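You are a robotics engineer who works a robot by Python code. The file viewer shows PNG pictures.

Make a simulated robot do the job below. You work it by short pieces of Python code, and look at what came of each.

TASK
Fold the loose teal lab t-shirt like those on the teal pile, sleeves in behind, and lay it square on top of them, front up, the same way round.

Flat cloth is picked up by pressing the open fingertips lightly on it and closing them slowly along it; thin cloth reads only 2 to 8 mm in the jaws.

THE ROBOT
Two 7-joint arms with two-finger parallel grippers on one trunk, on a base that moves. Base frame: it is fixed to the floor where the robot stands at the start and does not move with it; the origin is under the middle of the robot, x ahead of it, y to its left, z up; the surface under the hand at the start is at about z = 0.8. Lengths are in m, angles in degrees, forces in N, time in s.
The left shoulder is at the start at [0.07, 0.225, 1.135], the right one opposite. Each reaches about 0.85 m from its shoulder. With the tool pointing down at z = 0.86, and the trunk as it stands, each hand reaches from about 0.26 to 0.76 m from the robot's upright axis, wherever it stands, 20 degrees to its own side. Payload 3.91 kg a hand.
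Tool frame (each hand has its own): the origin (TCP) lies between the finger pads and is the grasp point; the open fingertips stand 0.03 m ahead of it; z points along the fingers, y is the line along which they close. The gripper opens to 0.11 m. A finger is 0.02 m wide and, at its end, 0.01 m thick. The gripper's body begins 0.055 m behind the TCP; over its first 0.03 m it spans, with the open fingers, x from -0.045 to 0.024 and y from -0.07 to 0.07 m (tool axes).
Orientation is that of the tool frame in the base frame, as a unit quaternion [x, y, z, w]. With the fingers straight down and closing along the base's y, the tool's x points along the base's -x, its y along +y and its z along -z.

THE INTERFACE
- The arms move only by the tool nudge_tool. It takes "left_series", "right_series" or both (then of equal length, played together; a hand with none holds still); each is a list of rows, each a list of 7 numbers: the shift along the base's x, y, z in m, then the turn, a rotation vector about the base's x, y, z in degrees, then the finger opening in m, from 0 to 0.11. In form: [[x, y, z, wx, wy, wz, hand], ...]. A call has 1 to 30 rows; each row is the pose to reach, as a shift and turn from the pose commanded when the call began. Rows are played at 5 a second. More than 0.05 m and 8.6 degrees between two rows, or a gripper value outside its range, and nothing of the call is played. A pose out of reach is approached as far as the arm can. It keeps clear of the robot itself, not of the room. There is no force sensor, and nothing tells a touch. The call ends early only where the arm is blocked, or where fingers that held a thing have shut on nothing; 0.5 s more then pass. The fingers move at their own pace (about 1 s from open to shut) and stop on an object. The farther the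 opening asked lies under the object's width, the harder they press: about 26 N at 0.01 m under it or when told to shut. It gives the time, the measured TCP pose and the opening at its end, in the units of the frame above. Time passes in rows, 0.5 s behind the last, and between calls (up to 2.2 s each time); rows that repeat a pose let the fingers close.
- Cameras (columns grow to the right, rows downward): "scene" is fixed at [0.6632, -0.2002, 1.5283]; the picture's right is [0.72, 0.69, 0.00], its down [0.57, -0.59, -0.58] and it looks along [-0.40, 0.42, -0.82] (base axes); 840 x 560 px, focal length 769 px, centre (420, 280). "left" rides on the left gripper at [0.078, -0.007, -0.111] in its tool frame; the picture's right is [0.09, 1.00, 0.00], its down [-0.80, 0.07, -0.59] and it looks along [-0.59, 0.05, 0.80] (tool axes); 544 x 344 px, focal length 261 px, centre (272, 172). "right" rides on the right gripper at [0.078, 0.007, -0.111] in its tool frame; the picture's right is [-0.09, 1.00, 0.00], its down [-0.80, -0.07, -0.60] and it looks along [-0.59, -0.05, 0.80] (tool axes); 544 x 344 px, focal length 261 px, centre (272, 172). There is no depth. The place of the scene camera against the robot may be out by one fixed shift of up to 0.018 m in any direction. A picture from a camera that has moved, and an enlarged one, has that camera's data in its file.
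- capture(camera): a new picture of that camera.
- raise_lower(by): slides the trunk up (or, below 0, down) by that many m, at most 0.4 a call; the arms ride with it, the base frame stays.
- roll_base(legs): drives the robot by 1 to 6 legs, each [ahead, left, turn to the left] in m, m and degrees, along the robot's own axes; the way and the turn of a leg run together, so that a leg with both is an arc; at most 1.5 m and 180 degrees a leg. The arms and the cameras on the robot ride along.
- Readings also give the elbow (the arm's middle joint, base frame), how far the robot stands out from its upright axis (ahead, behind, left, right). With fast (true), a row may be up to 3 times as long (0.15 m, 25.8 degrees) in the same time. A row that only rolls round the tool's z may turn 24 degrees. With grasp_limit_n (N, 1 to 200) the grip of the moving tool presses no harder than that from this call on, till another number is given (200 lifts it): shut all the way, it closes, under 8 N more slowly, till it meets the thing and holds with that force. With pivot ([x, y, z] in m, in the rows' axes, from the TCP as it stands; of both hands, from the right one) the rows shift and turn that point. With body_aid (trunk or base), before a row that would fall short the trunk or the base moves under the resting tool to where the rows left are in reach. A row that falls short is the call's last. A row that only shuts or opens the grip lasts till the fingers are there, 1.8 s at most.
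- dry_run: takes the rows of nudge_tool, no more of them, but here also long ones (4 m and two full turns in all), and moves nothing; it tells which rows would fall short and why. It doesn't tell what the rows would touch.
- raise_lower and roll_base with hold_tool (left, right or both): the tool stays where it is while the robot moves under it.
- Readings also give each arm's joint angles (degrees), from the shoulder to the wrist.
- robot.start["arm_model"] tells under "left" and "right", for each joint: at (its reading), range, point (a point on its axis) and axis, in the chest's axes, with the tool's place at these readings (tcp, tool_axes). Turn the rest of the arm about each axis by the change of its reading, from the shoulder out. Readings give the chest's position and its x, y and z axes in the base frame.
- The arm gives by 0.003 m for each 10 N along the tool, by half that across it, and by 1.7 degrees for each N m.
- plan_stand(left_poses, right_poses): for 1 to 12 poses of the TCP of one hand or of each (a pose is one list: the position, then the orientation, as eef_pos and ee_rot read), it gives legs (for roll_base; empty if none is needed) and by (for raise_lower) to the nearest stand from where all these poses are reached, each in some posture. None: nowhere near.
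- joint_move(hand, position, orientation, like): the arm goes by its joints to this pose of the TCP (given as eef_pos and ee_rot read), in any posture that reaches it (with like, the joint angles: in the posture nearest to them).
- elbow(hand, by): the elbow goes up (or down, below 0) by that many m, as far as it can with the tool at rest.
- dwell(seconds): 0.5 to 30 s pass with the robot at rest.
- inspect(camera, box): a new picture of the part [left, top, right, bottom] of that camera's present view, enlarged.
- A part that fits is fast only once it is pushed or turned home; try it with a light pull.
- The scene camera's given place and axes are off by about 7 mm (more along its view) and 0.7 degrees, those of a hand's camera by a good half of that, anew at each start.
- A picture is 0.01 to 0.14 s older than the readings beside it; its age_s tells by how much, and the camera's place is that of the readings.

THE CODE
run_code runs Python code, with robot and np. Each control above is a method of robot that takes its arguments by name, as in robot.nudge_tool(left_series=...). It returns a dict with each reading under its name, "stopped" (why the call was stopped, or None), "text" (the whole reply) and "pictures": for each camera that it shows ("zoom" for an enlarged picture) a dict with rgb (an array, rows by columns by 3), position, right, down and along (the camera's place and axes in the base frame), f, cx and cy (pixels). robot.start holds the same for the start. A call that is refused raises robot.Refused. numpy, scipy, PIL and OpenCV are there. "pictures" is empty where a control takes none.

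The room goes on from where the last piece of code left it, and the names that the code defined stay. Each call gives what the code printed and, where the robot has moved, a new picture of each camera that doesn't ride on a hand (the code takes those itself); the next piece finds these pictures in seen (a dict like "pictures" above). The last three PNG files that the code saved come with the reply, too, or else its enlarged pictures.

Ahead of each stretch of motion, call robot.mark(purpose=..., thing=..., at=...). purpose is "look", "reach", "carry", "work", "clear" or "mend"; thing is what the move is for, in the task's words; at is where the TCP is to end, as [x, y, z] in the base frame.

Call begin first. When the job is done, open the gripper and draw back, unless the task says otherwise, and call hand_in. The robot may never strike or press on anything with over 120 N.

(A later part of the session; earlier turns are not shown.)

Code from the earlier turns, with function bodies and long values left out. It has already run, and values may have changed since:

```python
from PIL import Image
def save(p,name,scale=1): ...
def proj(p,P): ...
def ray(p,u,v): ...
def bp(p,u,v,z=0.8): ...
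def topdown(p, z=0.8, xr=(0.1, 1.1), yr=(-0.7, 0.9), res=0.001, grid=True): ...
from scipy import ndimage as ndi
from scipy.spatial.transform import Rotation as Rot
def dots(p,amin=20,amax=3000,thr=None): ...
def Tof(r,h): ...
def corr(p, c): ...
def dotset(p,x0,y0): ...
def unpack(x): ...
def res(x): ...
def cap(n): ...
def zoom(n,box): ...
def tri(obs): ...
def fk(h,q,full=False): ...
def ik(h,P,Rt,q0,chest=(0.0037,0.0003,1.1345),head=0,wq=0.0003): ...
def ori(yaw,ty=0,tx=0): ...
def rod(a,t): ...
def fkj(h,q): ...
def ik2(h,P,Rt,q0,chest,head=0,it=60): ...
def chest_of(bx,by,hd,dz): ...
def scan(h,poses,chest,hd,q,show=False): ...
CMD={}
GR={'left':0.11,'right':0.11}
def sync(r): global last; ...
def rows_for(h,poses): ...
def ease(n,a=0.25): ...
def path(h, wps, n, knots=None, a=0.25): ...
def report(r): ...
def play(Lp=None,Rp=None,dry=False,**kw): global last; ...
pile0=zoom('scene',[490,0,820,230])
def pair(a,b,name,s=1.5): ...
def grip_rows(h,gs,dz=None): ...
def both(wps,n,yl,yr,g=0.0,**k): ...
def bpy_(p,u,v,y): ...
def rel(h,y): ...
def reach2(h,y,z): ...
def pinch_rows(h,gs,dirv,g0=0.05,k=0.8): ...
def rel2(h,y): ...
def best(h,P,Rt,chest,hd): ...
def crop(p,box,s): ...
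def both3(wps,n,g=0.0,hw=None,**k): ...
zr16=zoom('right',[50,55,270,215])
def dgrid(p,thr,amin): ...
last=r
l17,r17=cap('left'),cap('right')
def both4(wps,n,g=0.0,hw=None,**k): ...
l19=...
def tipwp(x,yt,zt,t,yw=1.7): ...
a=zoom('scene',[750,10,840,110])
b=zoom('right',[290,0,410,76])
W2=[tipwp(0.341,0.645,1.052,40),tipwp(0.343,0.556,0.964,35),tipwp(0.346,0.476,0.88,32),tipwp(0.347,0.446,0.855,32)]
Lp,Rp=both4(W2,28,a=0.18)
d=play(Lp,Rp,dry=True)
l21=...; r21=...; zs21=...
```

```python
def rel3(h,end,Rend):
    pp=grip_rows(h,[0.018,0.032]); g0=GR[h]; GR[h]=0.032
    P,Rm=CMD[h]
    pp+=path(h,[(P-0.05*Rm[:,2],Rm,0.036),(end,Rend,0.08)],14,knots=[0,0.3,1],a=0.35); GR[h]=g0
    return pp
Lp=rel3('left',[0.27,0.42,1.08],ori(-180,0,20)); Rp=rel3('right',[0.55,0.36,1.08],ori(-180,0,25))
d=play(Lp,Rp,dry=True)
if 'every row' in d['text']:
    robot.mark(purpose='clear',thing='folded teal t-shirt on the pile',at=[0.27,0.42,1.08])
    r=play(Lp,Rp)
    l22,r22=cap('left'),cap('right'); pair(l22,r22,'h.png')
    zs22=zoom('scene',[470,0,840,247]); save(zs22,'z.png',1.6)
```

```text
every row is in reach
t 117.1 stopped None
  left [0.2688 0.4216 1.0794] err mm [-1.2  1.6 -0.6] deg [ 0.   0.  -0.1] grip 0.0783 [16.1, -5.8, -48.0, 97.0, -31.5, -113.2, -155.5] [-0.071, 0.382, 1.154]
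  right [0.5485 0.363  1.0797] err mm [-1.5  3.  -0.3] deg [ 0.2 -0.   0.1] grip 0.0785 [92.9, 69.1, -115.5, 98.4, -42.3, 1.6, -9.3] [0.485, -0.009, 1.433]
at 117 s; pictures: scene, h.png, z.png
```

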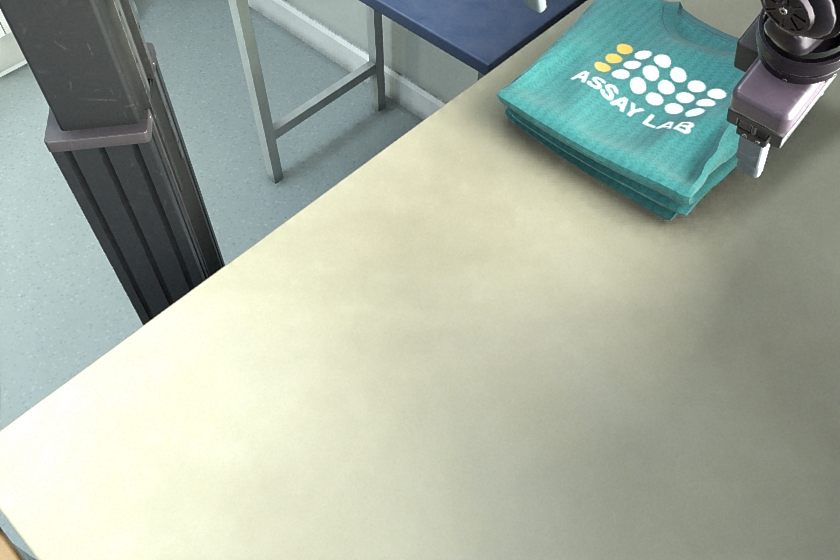

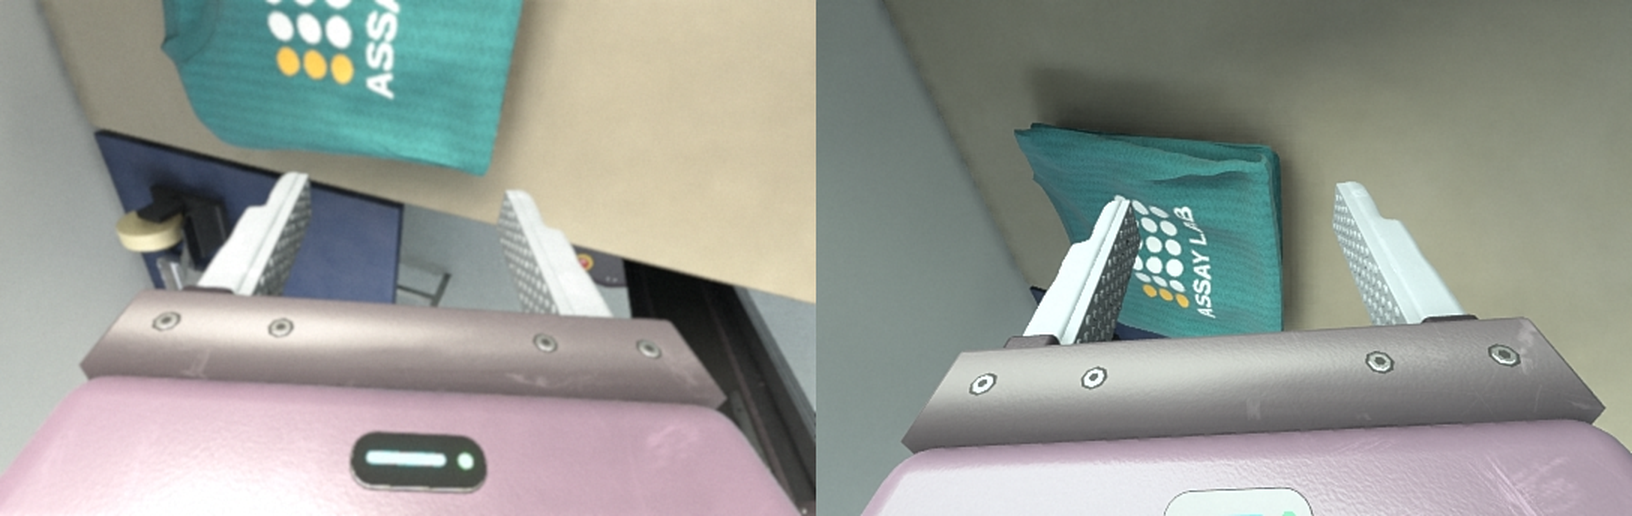

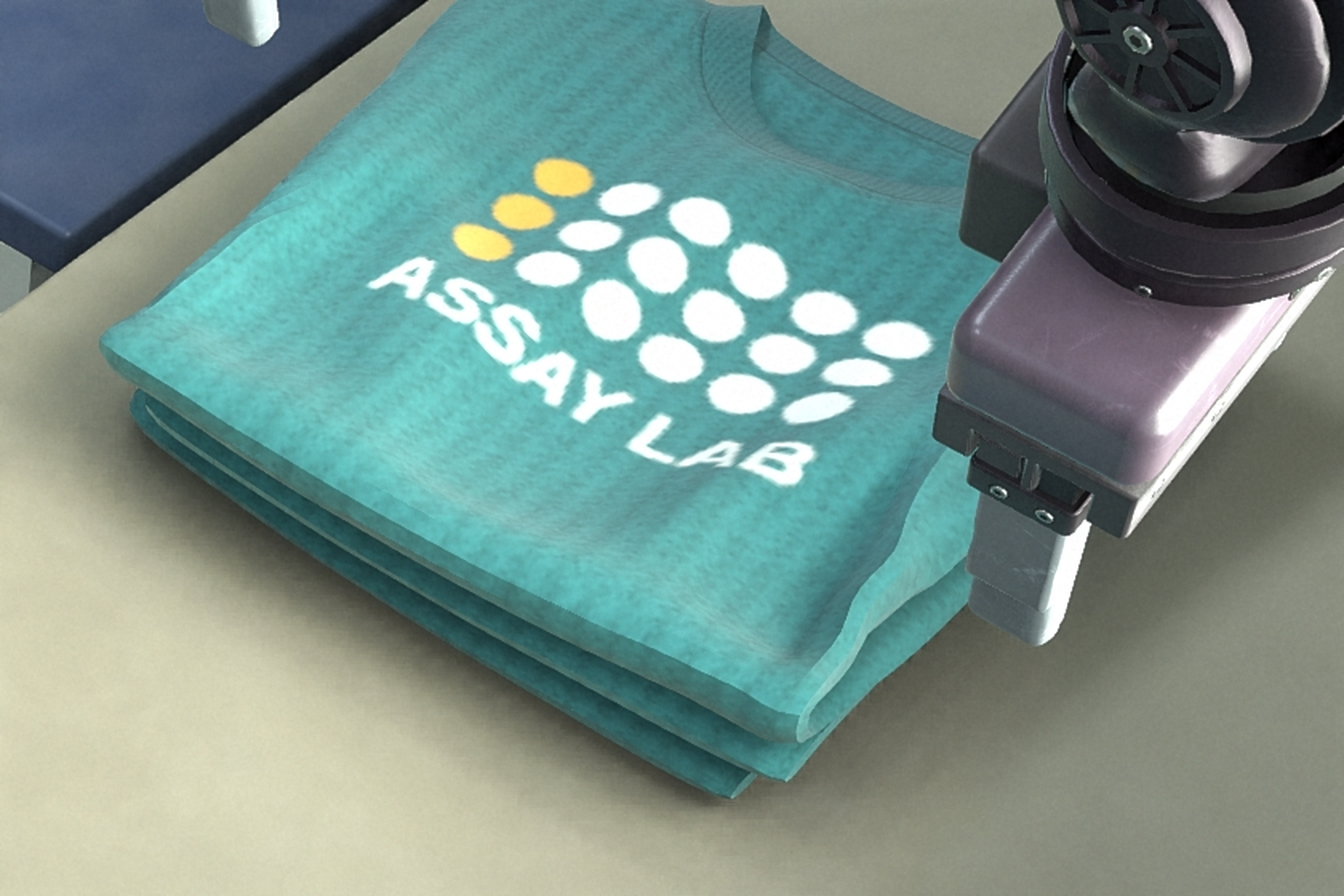

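```python
zr22=zoom('right',[120,70,340,230]); zl22=zoom('left',[90,0,370,130])
save(zr22,'zr.png',2.5); save(zl22,'zl.png',2.5)
def dgrid2(p,thr,amin,z=0.852):
    out={}
    rgb=p['rgb'].astype(float); lab,n=ndi.label(rgb[...,0]>thr)
    for i,sl in enumerate(ndi.find_objects(lab),1):
        mm=lab[sl]==i; a=mm.sum()
        if a<amin or a>4000: continue
        yy,xx=np.nonzero(mm); Cv=np.cov(np.stack([xx,yy])); ea=4*np.pi*np.sqrt(max(np.linalg.det(Cv),1e-9))
        if abs(a/ea-1)>0.04: continue
        u,v=xx.mean()+sl[1].start+.5,yy.mean()+sl[0].start+.5; P=bp(p,u,v,z); out[len(out)]=(u,v,P)
    return out
A=dgrid2(zs22,170,300); B=dgrid2(zr22,140,60); Cc=dgrid2(zl22,170,100)
for k,(u,v,P) in A.items():
    obs=[(zs22,u,v)]
    for p,Dd in ((zr22,B),(zl22,Cc)):
        c=[(np.linalg.norm(Q-P),uu,vv) for uu,vv,Q in Dd.values()]
        if c and min(c)[0]<0.012: obs.append((p,)+min(c)[1:])
    if len(obs)>1: print(np.round(tri(obs)[0],3),len(obs))
ims=[topdown(p,z=0.85,xr=(0.15,0.55),yr=(0.38,0.85),res=0.0008) for p in (zs22,zr22,zl22)]
Image.fromarray(np.hstack([np.array(i) for i in ims])).save('t.png')
```

```text
[0.271 0.614 0.857] 3
[0.299 0.615 0.861] 3
[0.272 0.587 0.857] 3
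[0.3   0.587 0.862] 3
[0.273 0.559 0.86 ] 3
[0.33  0.587 0.865] 2
[0.301 0.56  0.863] 3
[0.329 0.56  0.86 ] 2
[0.355 0.589 0.855] 2
[0.355 0.561 0.853] 2
[0.383 0.59  0.853] 2
[0.41  0.593 0.859] 2
[0.383 0.562 0.853] 2
[0.41  0.565 0.861] 2
at 117 s; pictures: zr.png, zl.png, t.png
```

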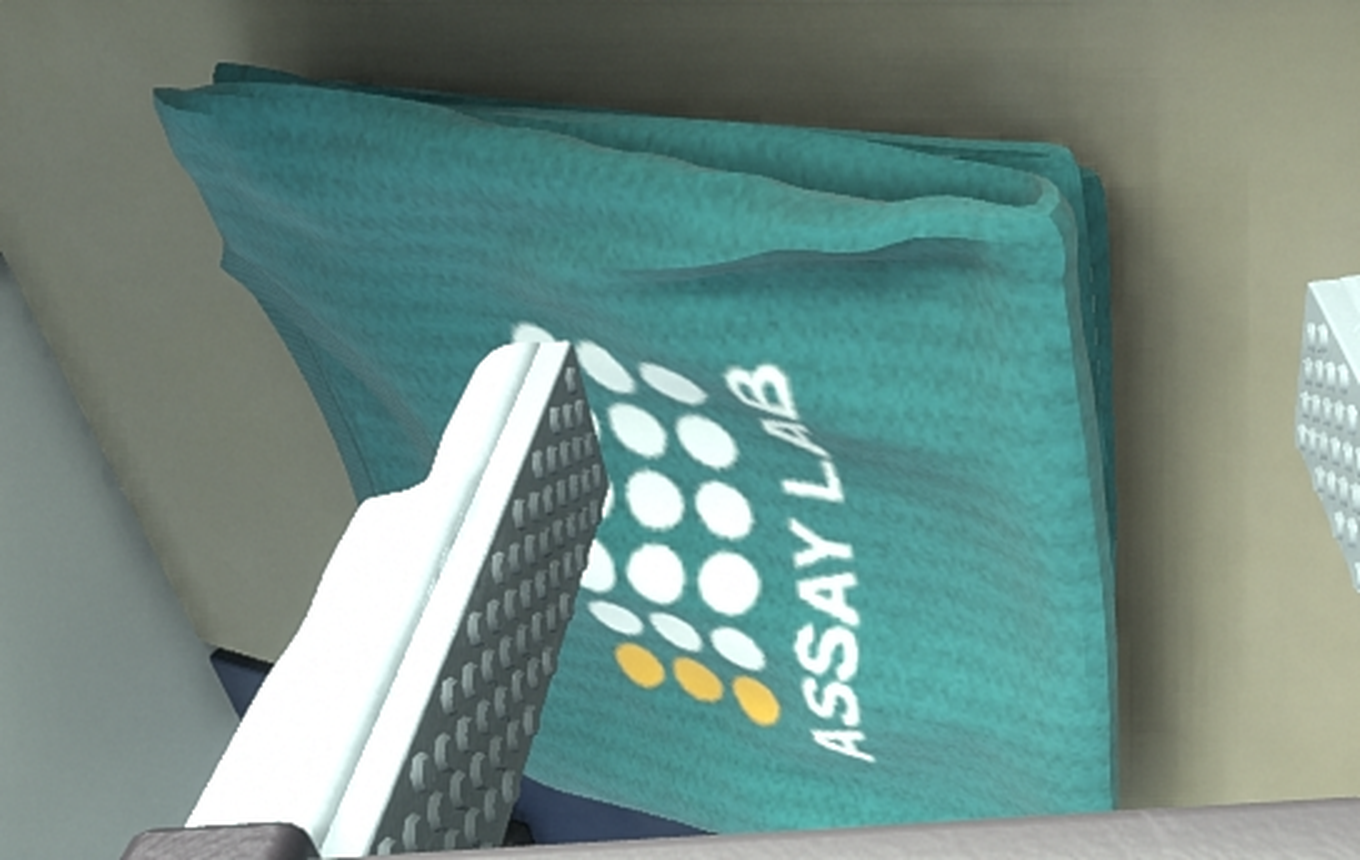

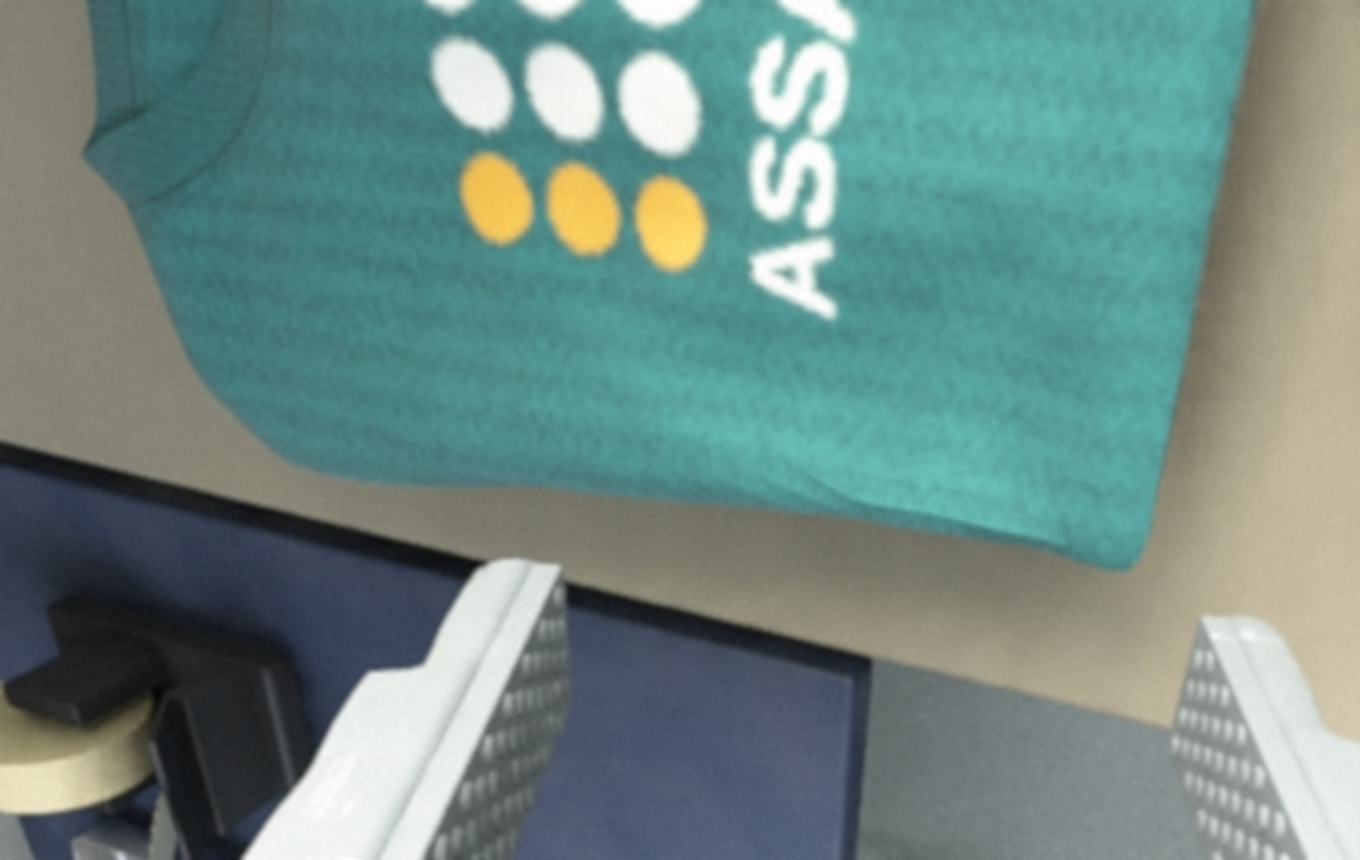

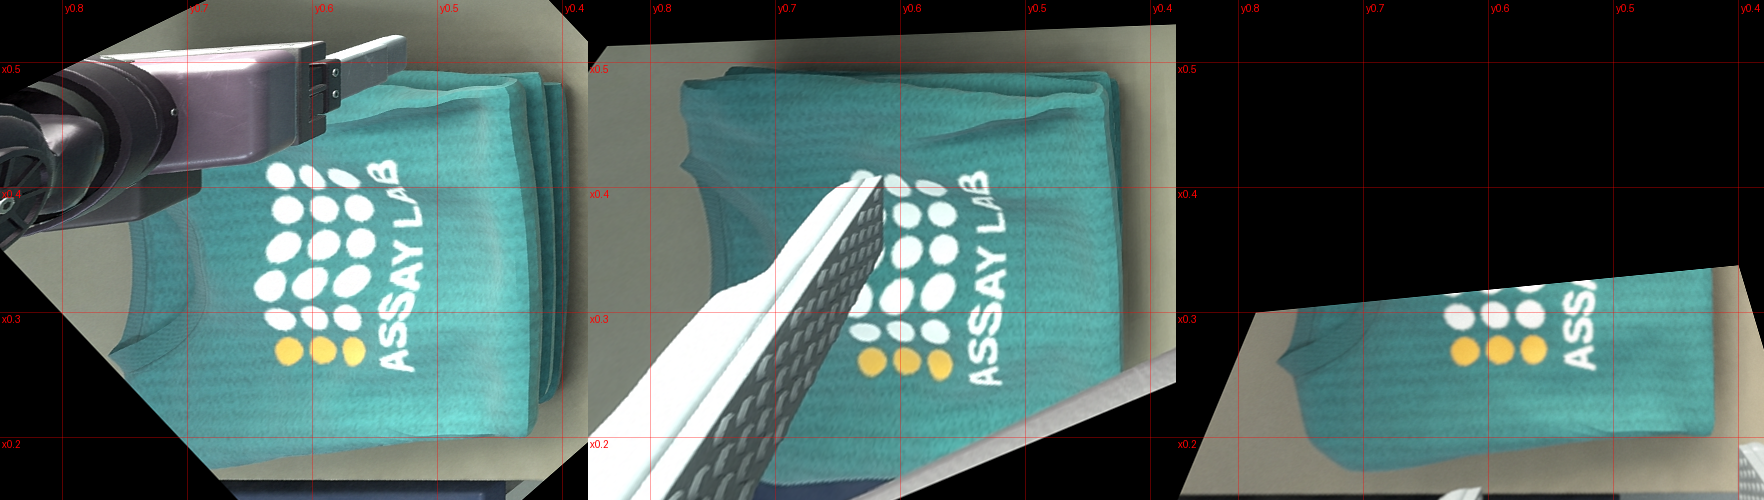

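```python
zd=zoom('left',[50,90,200,200]); save(zd,'a.png',2)
crop(l17,(0,80,220,230),5).save('b.png'); crop(l19,(290,100,440,220),7).save('c.png')
print('roll centre',tri([(l22,150/1.5,224/1.5),(l17,80/1.5,217/1.5),(l19,519/1.5,235/1.5)]))
print('base corner near',tri([(l22,218/1.5,205/1.5),(l17,148/1.5,188/1.5),(l19,604/1.5,228/1.5)]))
for u,v in ((300,465),(400,484),(550,488),(700,503),(850,517),(1125,570)):
    print('edge',np.round(bp(zl22,u/2.5,v/2.5,0.85),3))
```

```text
roll centre (array([0.02815811, 0.86251141, 0.85845595]), [array([0.4, 0.5]), array([-0.5, -0.1]), array([ 0.1, -0.3])])
base corner near (array([0.06134055, 0.77955024, 0.80869754]), [array([ 1.4, -1.6]), array([-1.8,  0.8]), array([0.3, 1. ])])
edge [0.174 0.707 0.85 ]
edge [0.176 0.666 0.85 ]
edge [0.187 0.608 0.85 ]
edge [0.193 0.555 0.85 ]
edge [0.2   0.506 0.85 ]
edge [0.202 0.424 0.85 ]
at 117 s; pictures: a.png, b.png, c.png
```

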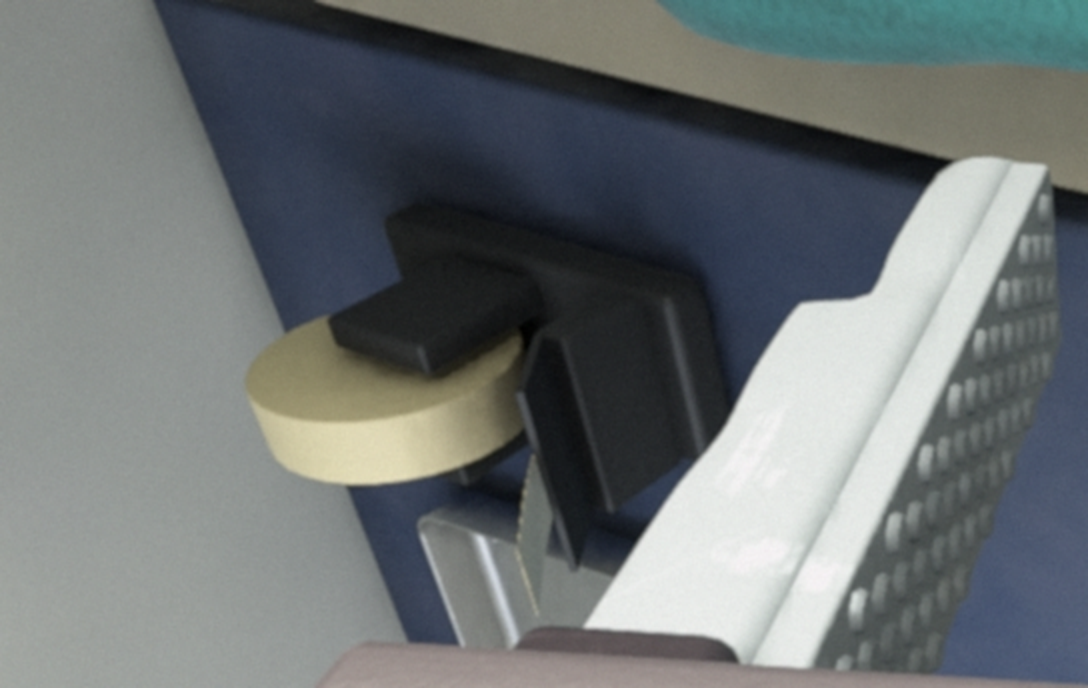

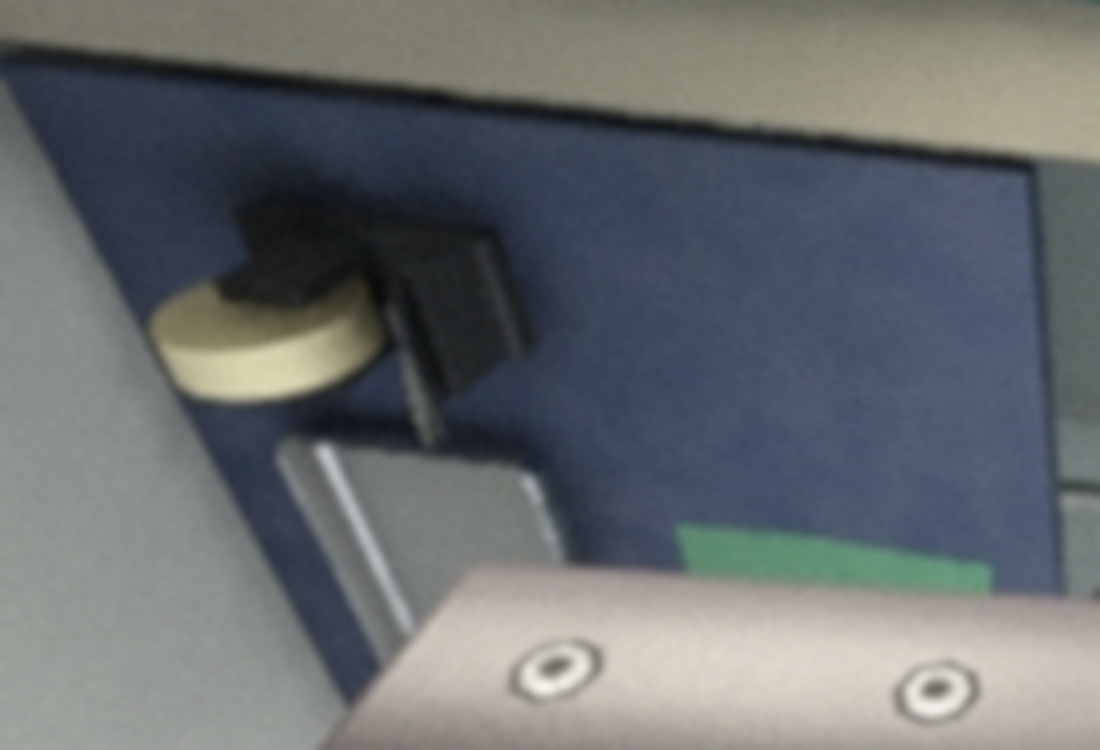

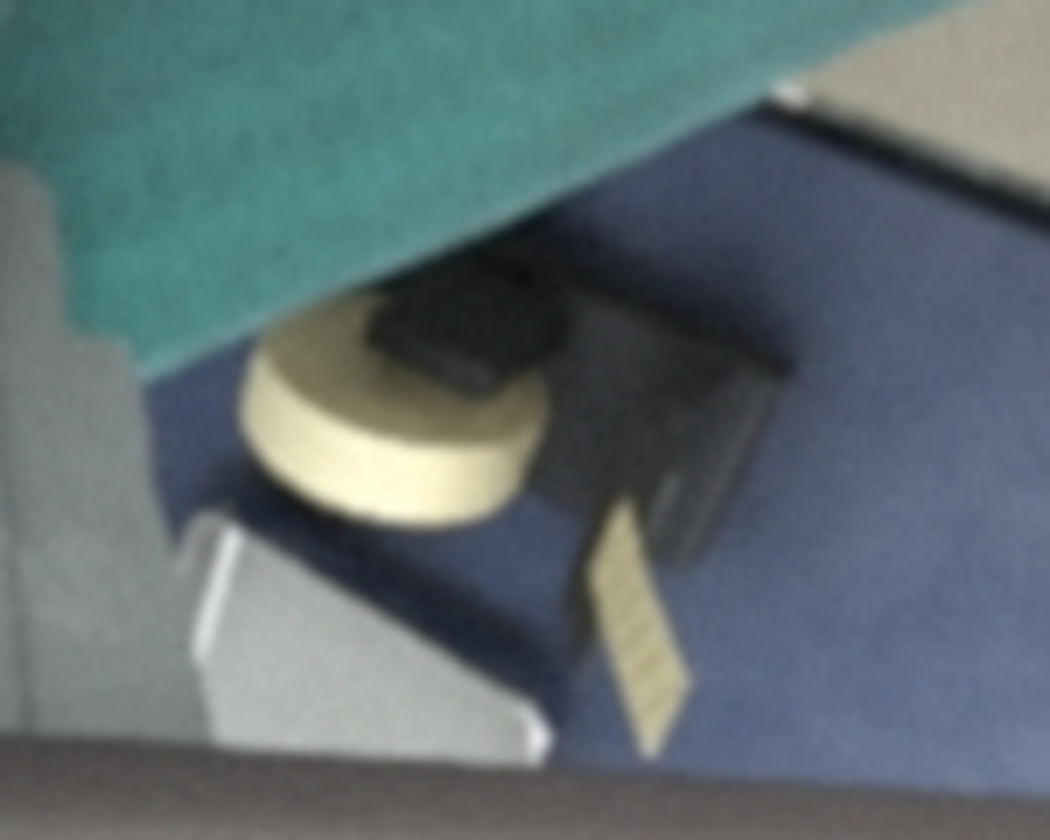

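```python
def mend_path(yawend,n=26):
    w=[([0.22,0.53,1.05],ori((-180+yawend)/2,-5,12),0.08),([0.145,0.645,0.95],ori(yawend+(-180-yawend)*0.1,-13,0),0.08),([0.138,0.662,0.89],ori(yawend,-15,0),0.08)]
    return path('left',w,n,knots=[0,0.45,0.83,1],a=0.12)
for ye in (0,-180):
    Lp=mend_path(ye,30); rows=np.array(rows_for('left',Lp))
    print(ye,max(np.degrees(Rot.from_matrix(Lp[i+1][1]@Lp[i][1].T).magnitude()) for i in range(len(Lp)-1)))
    try: d=play(Lp,None,dry=True)
    except robot.Refused as e: print('refused',e)
print(ori(0,-15))
```

```text
0 7.637564280862541
left hand would fall short: row 23, 28, 29, 30 (row 23: the arm would meet the robot's body; short by 0.008 m and 4.0 degrees; another posture of the arm reaches the last pose; with body_aid the robot looks for a place from which the rows are in reach)
-180 1.436810568575189
every row is in reach
[[-0.96592583  0.          0.25881905]
 [ 0.          1.          0.        ]
 [-0.25881905  0.         -0.96592583]]
at 117 s; pictures: scene
```

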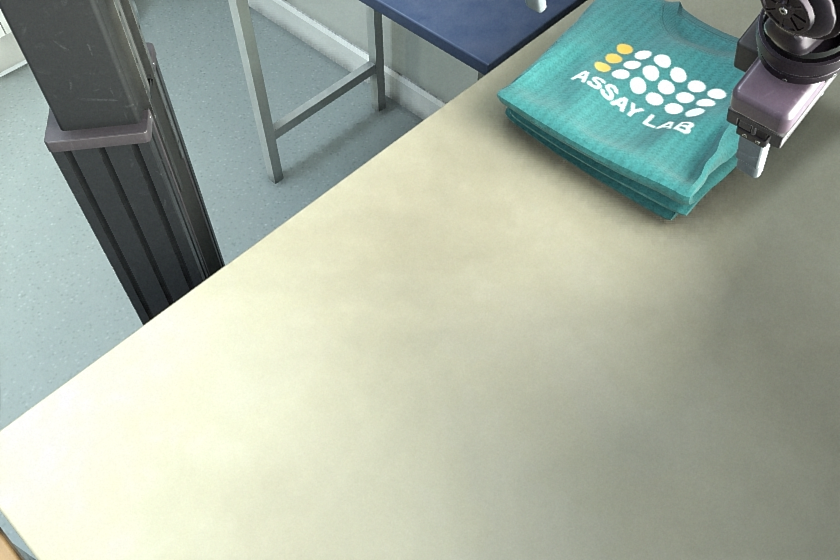

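```python
for ty,ye in ((0,0),(-6,0),(0,-10),(5,0)):
    w=[([0.22,0.55,1.05],ori(-100,0,12),0.08),([0.15,0.65,0.96],ori(ye-25,ty,2),0.08),([0.14,0.662,0.895],ori(ye,ty,0),0.08)]
    Lp=path('left',w,30,knots=[0,0.45,0.83,1],a=0.12); print(ty,ye)
    d=play(Lp,None,dry=True)
ch=np.array(last['chest position'])
for q0 in (last['left_joint angles'],[90,10,-120,60,-60,0,100]):
    for ty in (0,-15):
        o=ik2('left',[0.15,0.662,0.875],ori(0,ty),np.array(q0,float),ch,52.6); print(ty,np.round(o[0]),np.round(o[1:4],3),np.round(o[4],2))
```

```text
0 0
every row is in reach
-6 0
left hand would fall short: row 29, 30 (row 29: joint 3, 7 at its end (1 is at the shoulder); short by 0.003 m and 87.0 degrees; another posture of the arm reaches the last pose; with body_aid the robot looks for a place from which the rows are in reach)
0 -10
every row is in reach
5 0
every row is in reach
0 [ 17.  -5.  -5.  62.  18. -78. -64.] [ 0.     0.    17.784] [-0.07  0.4   1.16]
-15 [  84.   -3. -146.  105.  -67.  -52. -171.] [ 0.165 46.183  1.   ] [0.04 0.55 1.39]
0 [  70.   18. -121.   54.  -49.    4.   81.] [ 0.     0.    25.843] [-0.06  0.59  1.33]
-15 [  69.   30. -121.   67.  -31.    1.   79.] [ 0.     0.    25.863] [-0.12  0.61  1.33]
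at 117 s; pictures: scene
```

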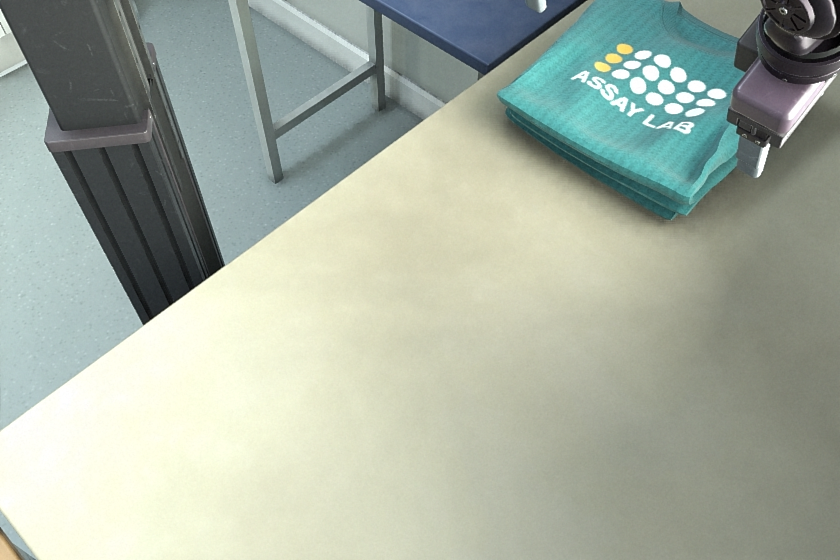

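```python
w=[([0.22,0.55,1.05],ori(-100,0,12),0.08),([0.15,0.65,0.96],ori(-25,0,2),0.08),([0.14,0.662,0.885],ori(0,0,0),0.08)]
Lp=path('left',w,30,knots=[0,0.45,0.83,1],a=0.12)
d=play(Lp,None,dry=True)
if 'every row' in d['text']:
    robot.mark(purpose='mend',thing='folded teal t-shirt: square its near edge with the pile',at=[0.14,0.662,0.885])
    r=play(Lp,None)
    l23=cap('left'); save(l23,'l.png',2.5)
    zl23=zoom('left',[100,40,440,220]); save(zl23,'zl.png',2.5)
```

```text
every row is in reach
t 123.4 stopped None
  left [0.1383 0.6644 0.8843] err mm [-1.7  2.4 -0.7] deg [ 0.1  0.2 -0.1] grip 0.0783 [15.4, -6.4, -4.2, 65.2, 29.9, -79.6, -76.3] [-0.077, 0.391, 1.153]
  right [0.5483 0.3634 1.0799] err mm [-1.7  3.4 -0.1] deg [ 0.2 -0.   0.1] grip 0.0785 [92.9, 69.3, -115.5, 98.4, -42.3, 1.7, -9.3] [0.485, -0.009, 1.433]
at 123 s; pictures: scene, l.png, zl.png
```

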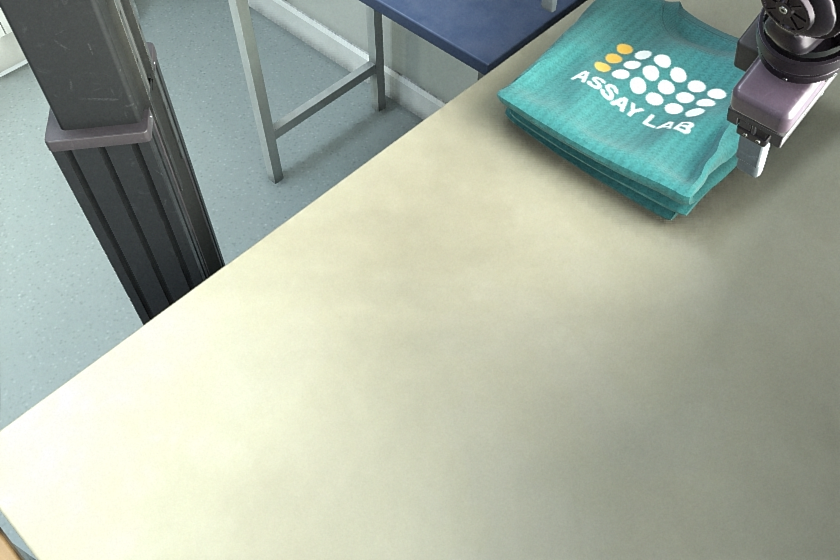

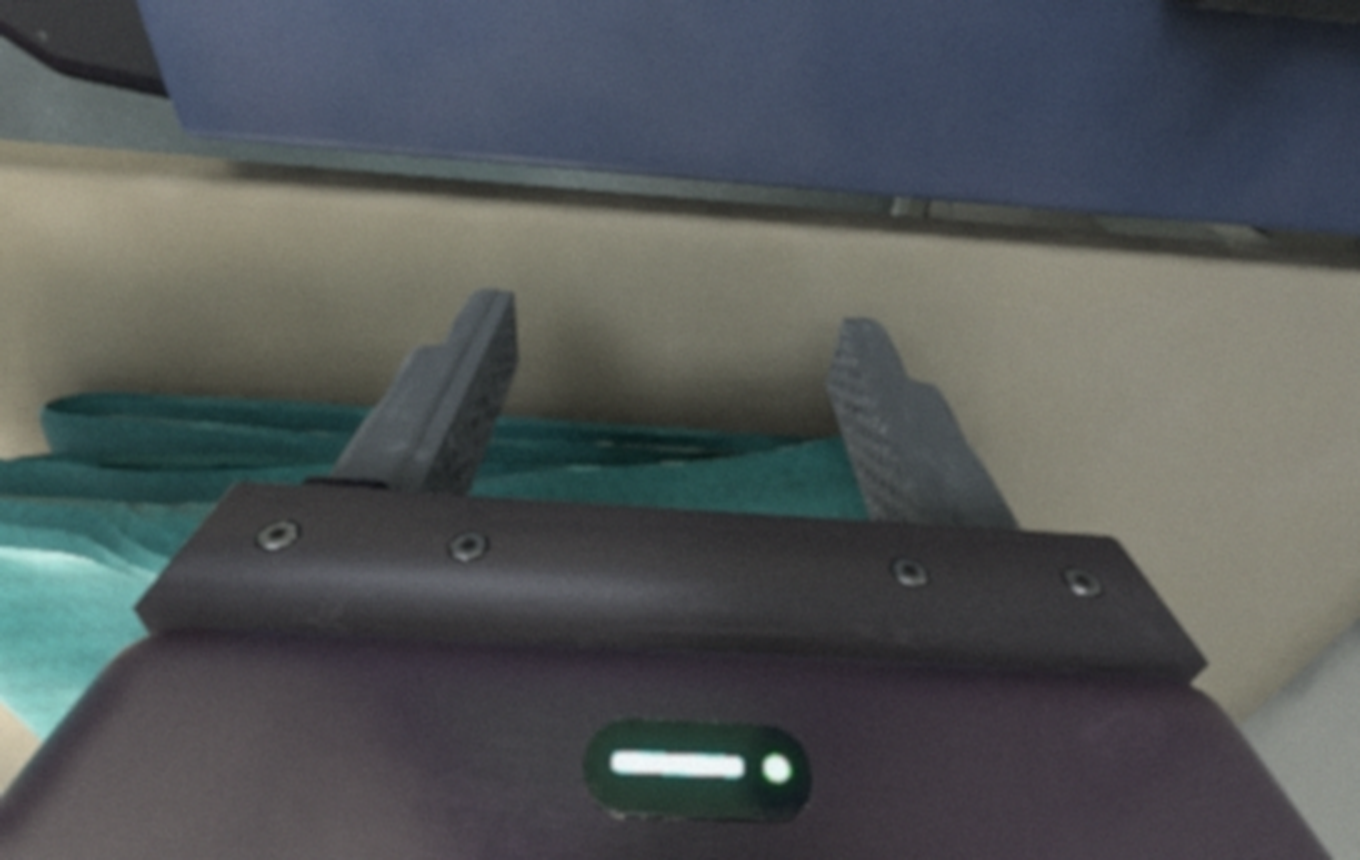

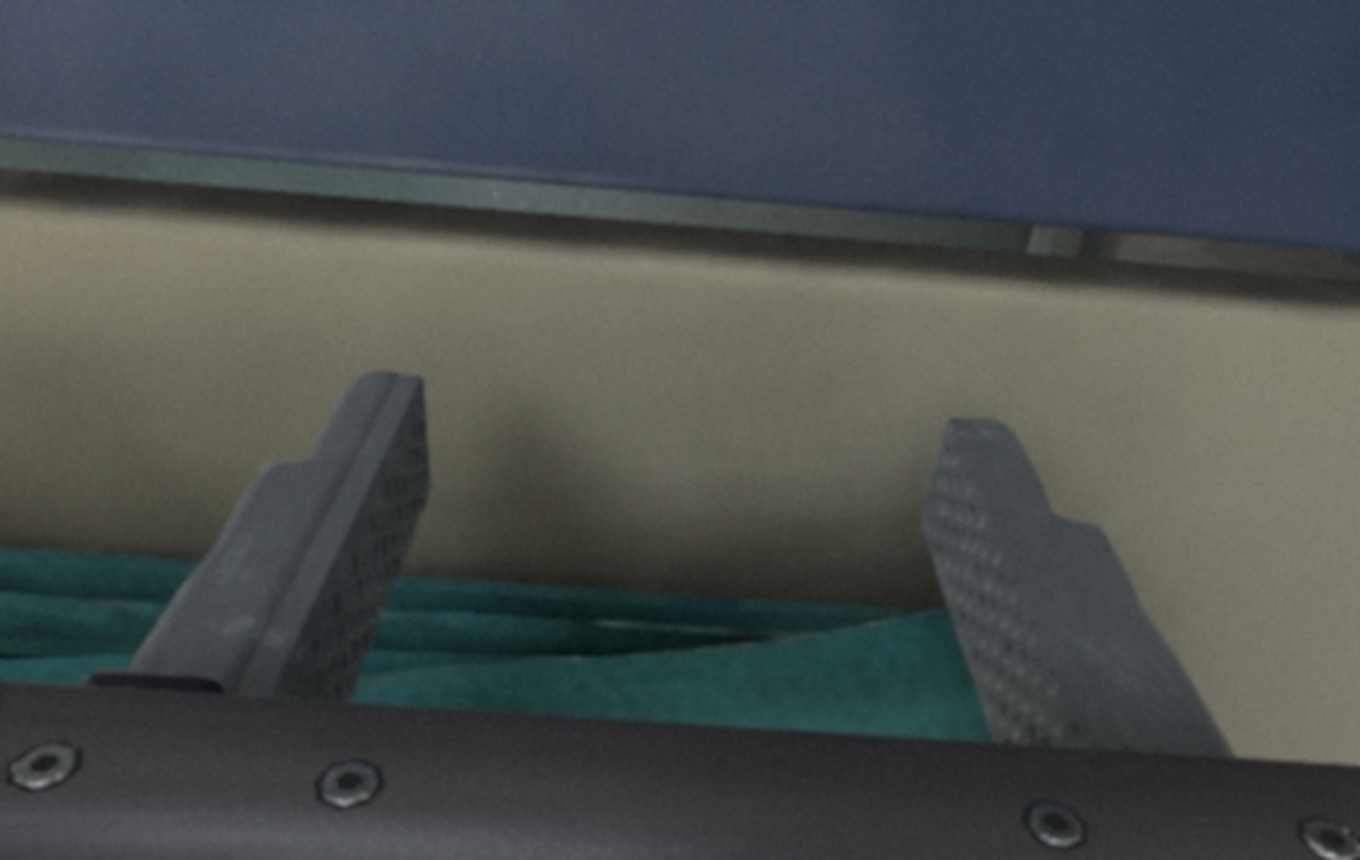

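```python
for u,v in ((400,652),(550,657),(700,650),(830,630),(935,610)):
    print('low sil',[np.round(bp(zl23,u/2.5,v/2.5,z),3).tolist() for z in (0.82,0.835,0.85)])
print('pile bottom',[np.round(bp(zl23,u/2.5,v/2.5,0.803),3).tolist() for u,v in ((420,577),(700,597),(900,608))])
for u,v in ((300,465),(400,484),(550,488)):
    print('top sil',[np.round(bp(zl22,u/2.5,v/2.5,z),3).tolist() for z in (0.82,0.835,0.85)])
for u,v in ((430,22),(380,80),(300,170)):
    print('scene sil',[np.round(bp(zs22,u/1.6,v/1.6,z),3).tolist() for z in (0.82,0.835,0.85)])
for u,v in ((530,778),(620,806),(715,832)):
    print('right sil',[np.round(bp(zr22,u/2.5,v/2.5,z),3).tolist() for z in (0.835,0.85,0.865)])
```

```text
low sil [[0.21, 0.608, 0.82], [0.198, 0.612, 0.835], [0.185, 0.616, 0.85]]
low sil [[0.209, 0.641, 0.82], [0.197, 0.642, 0.835], [0.184, 0.644, 0.85]]
low sil [[0.204, 0.673, 0.82], [0.192, 0.672, 0.835], [0.18, 0.671, 0.85]]
low sil [[0.197, 0.701, 0.82], [0.185, 0.697, 0.835], [0.174, 0.693, 0.85]]
low sil [[0.189, 0.722, 0.82], [0.179, 0.717, 0.835], [0.168, 0.711, 0.85]]
pile bottom [[0.202, 0.609, 0.803], [0.202, 0.673, 0.803], [0.202, 0.72, 0.803]]
top sil [[0.159, 0.736, 0.82], [0.167, 0.721, 0.835], [0.174, 0.707, 0.85]]
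top sil [[0.161, 0.691, 0.82], [0.168, 0.679, 0.835], [0.176, 0.666, 0.85]]
top sil [[0.173, 0.628, 0.82], [0.18, 0.618, 0.835], [0.187, 0.608, 0.85]]
scene sil [[0.154, 0.702, 0.82], [0.165, 0.683, 0.835], [0.175, 0.664, 0.85]]
scene sil [[0.162, 0.657, 0.82], [0.173, 0.638, 0.835], [0.183, 0.62, 0.85]]
scene sil [[0.174, 0.588, 0.82], [0.184, 0.572, 0.835], [0.194, 0.555, 0.85]]
right sil [[0.143, 0.727, 0.835], [0.165, 0.709, 0.85], [0.186, 0.691, 0.865]]
right sil [[0.144, 0.673, 0.835], [0.165, 0.658, 0.85], [0.187, 0.642, 0.865]]
right sil [[0.147, 0.62, 0.835], [0.168, 0.606, 0.85], [0.19, 0.593, 0.865]]
at 123 s; pictures: none, as the robot has not moved
```

```python
Lp=path('left',[([0.158,0.666,0.867],ori(0),0.08),([0.18,0.666,0.8655],ori(0),0.08),([0.205,0.666,0.8655],ori(0),0.08)],16,a=0.25)
d=play(Lp,None,dry=True)
if 'every row' in d['text']:
    robot.mark(purpose='mend',thing='folded teal t-shirt: square its near edge with the pile',at=[0.205,0.666,0.8655])
    r=play(Lp,None)
    l24=cap('left'); save(l24,'l.png',2.5)
    zr24=zoom('right',[120,70,340,230]); save(zr24,'zr.png',2.5)
    zs24=zoom('scene',[470,0,840,247]); save(zs24,'z.png',1.6)
```

```text
every row is in reach
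t 127.1 stopped None
  left [0.203  0.6682 0.865 ] err mm [-2.   2.2 -0.5] deg [ 0.1  0.3 -0.1] grip 0.0783 [28.0, -10.8, -3.0, 43.9, 26.1, -70.8, -69.6] [-0.024, 0.423, 1.184]
  right [0.5482 0.3634 1.08  ] err mm [-1.8  3.4  0. ] deg [ 0.2 -0.   0.1] grip 0.0785 [92.9, 69.3, -115.5, 98.5, -42.3, 1.7, -9.3] [0.485, -0.009, 1.433]
at 128 s; pictures: scene, l.png, zr.png, z.png
```

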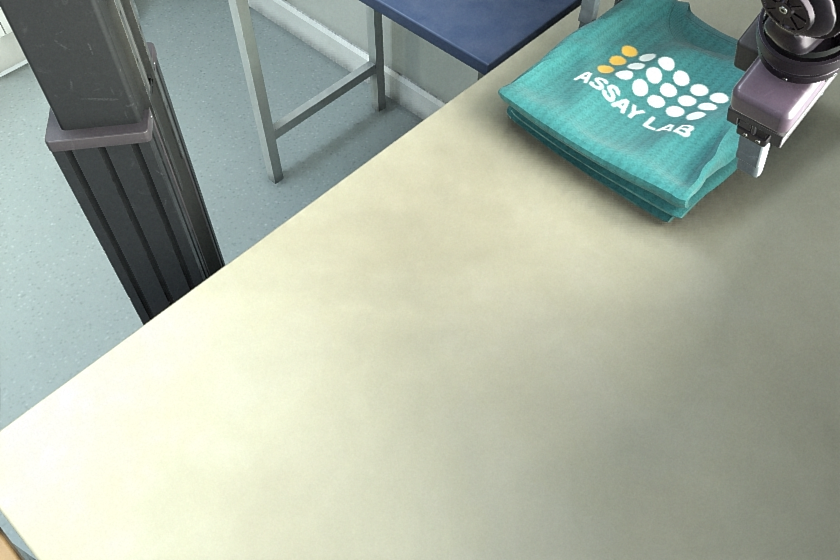

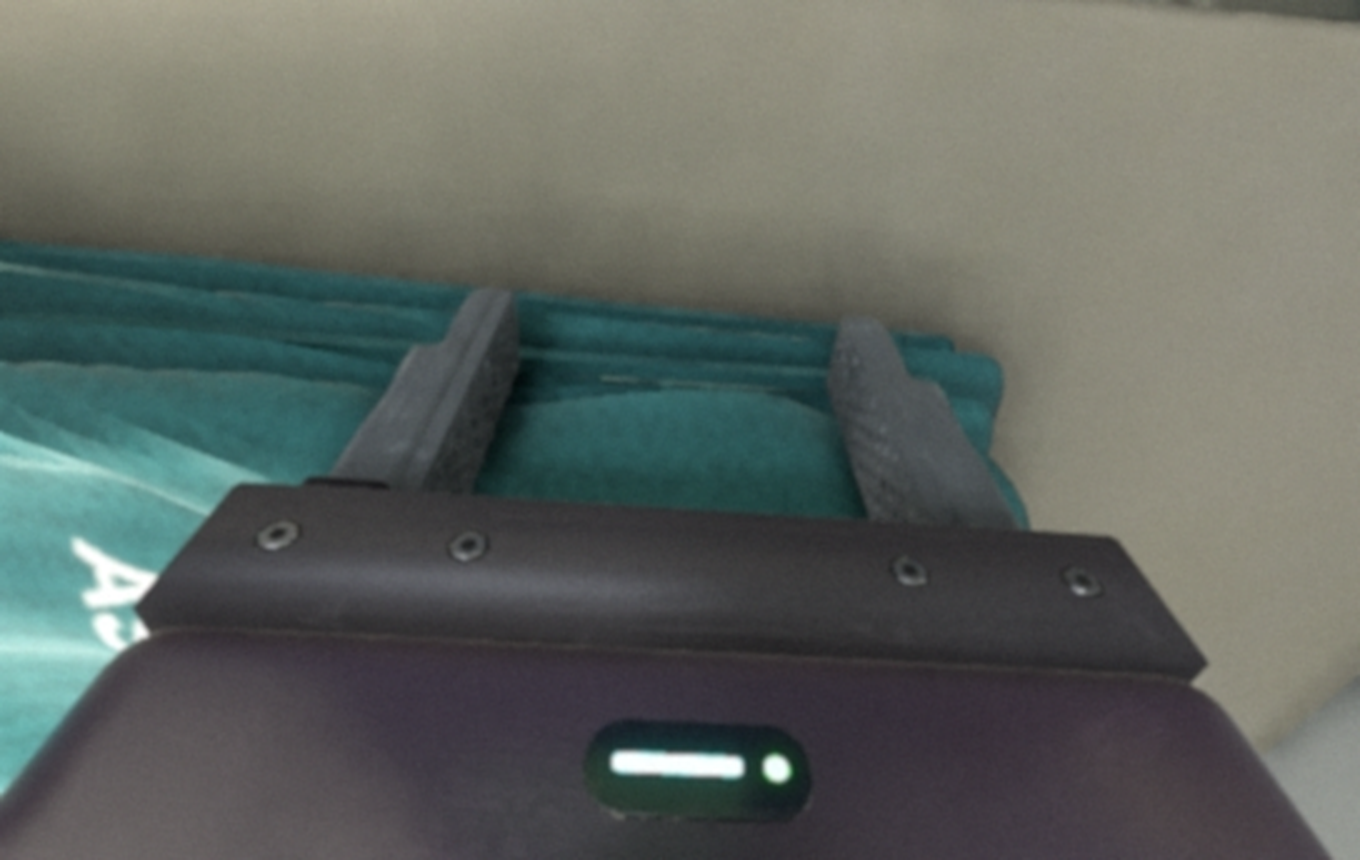

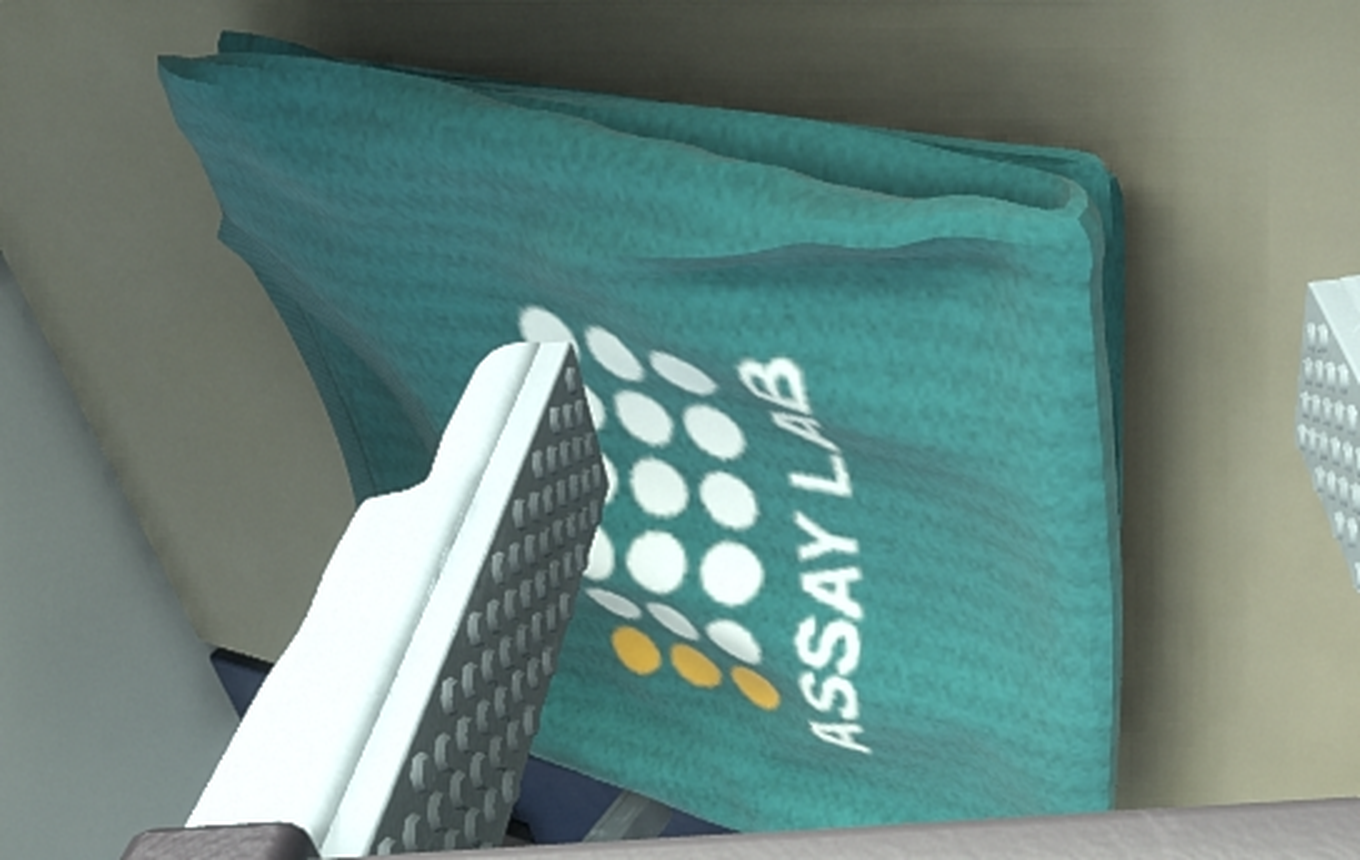

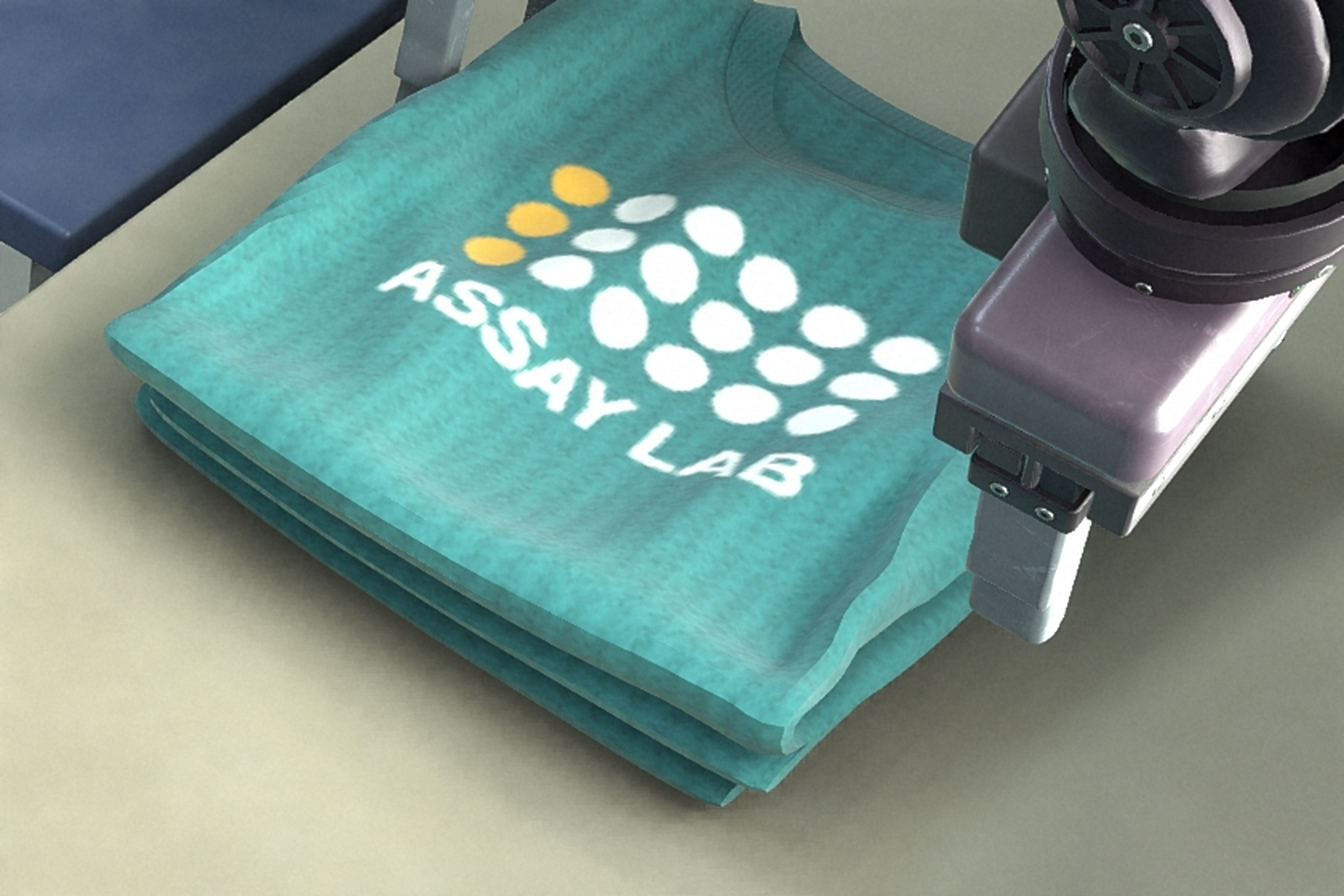

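```python
Lp=path('left',[([0.17,0.666,0.869],ori(0),0.08),([0.15,0.66,0.92],ori(0),0.085),([0.16,0.62,1.03],ori(0,0,6),0.10)],18,knots=[0,0.3,0.58,1],a=0.25)
d=play(Lp,None,dry=True)
if 'every row' in d['text']:
    robot.mark(purpose='clear',thing='folded teal t-shirt on the pile',at=[0.16,0.62,1.03])
    r=play(Lp,None)
    l25=cap('left'); save(l25,'l.png',2.5)
    zr25=zoom('right',[120,70,340,230]); save(zr25,'zr.png',2.5)
    zs25=zoom('scene',[470,0,840,247]); save(zs25,'z.png',1.6)
```

```text
every row is in reach
t 131.9 stopped None
  left [0.1581 0.6223 1.0298] err mm [-1.9  2.3 -0.2] deg [-0.2 -0.   0.1] grip 0.0991 [13.7, 8.1, -28.3, 95.2, 37.6, -103.7, -62.4] [-0.137, 0.424, 1.15]
  right [0.5483 0.3634 1.0799] err mm [-1.7  3.4 -0.1] deg [ 0.2 -0.   0.1] grip 0.0785 [92.9, 69.2, -115.5, 98.4, -42.3, 1.7, -9.4] [0.485, -0.009, 1.433]
at 132 s; pictures: scene, l.png, zr.png, z.png
```

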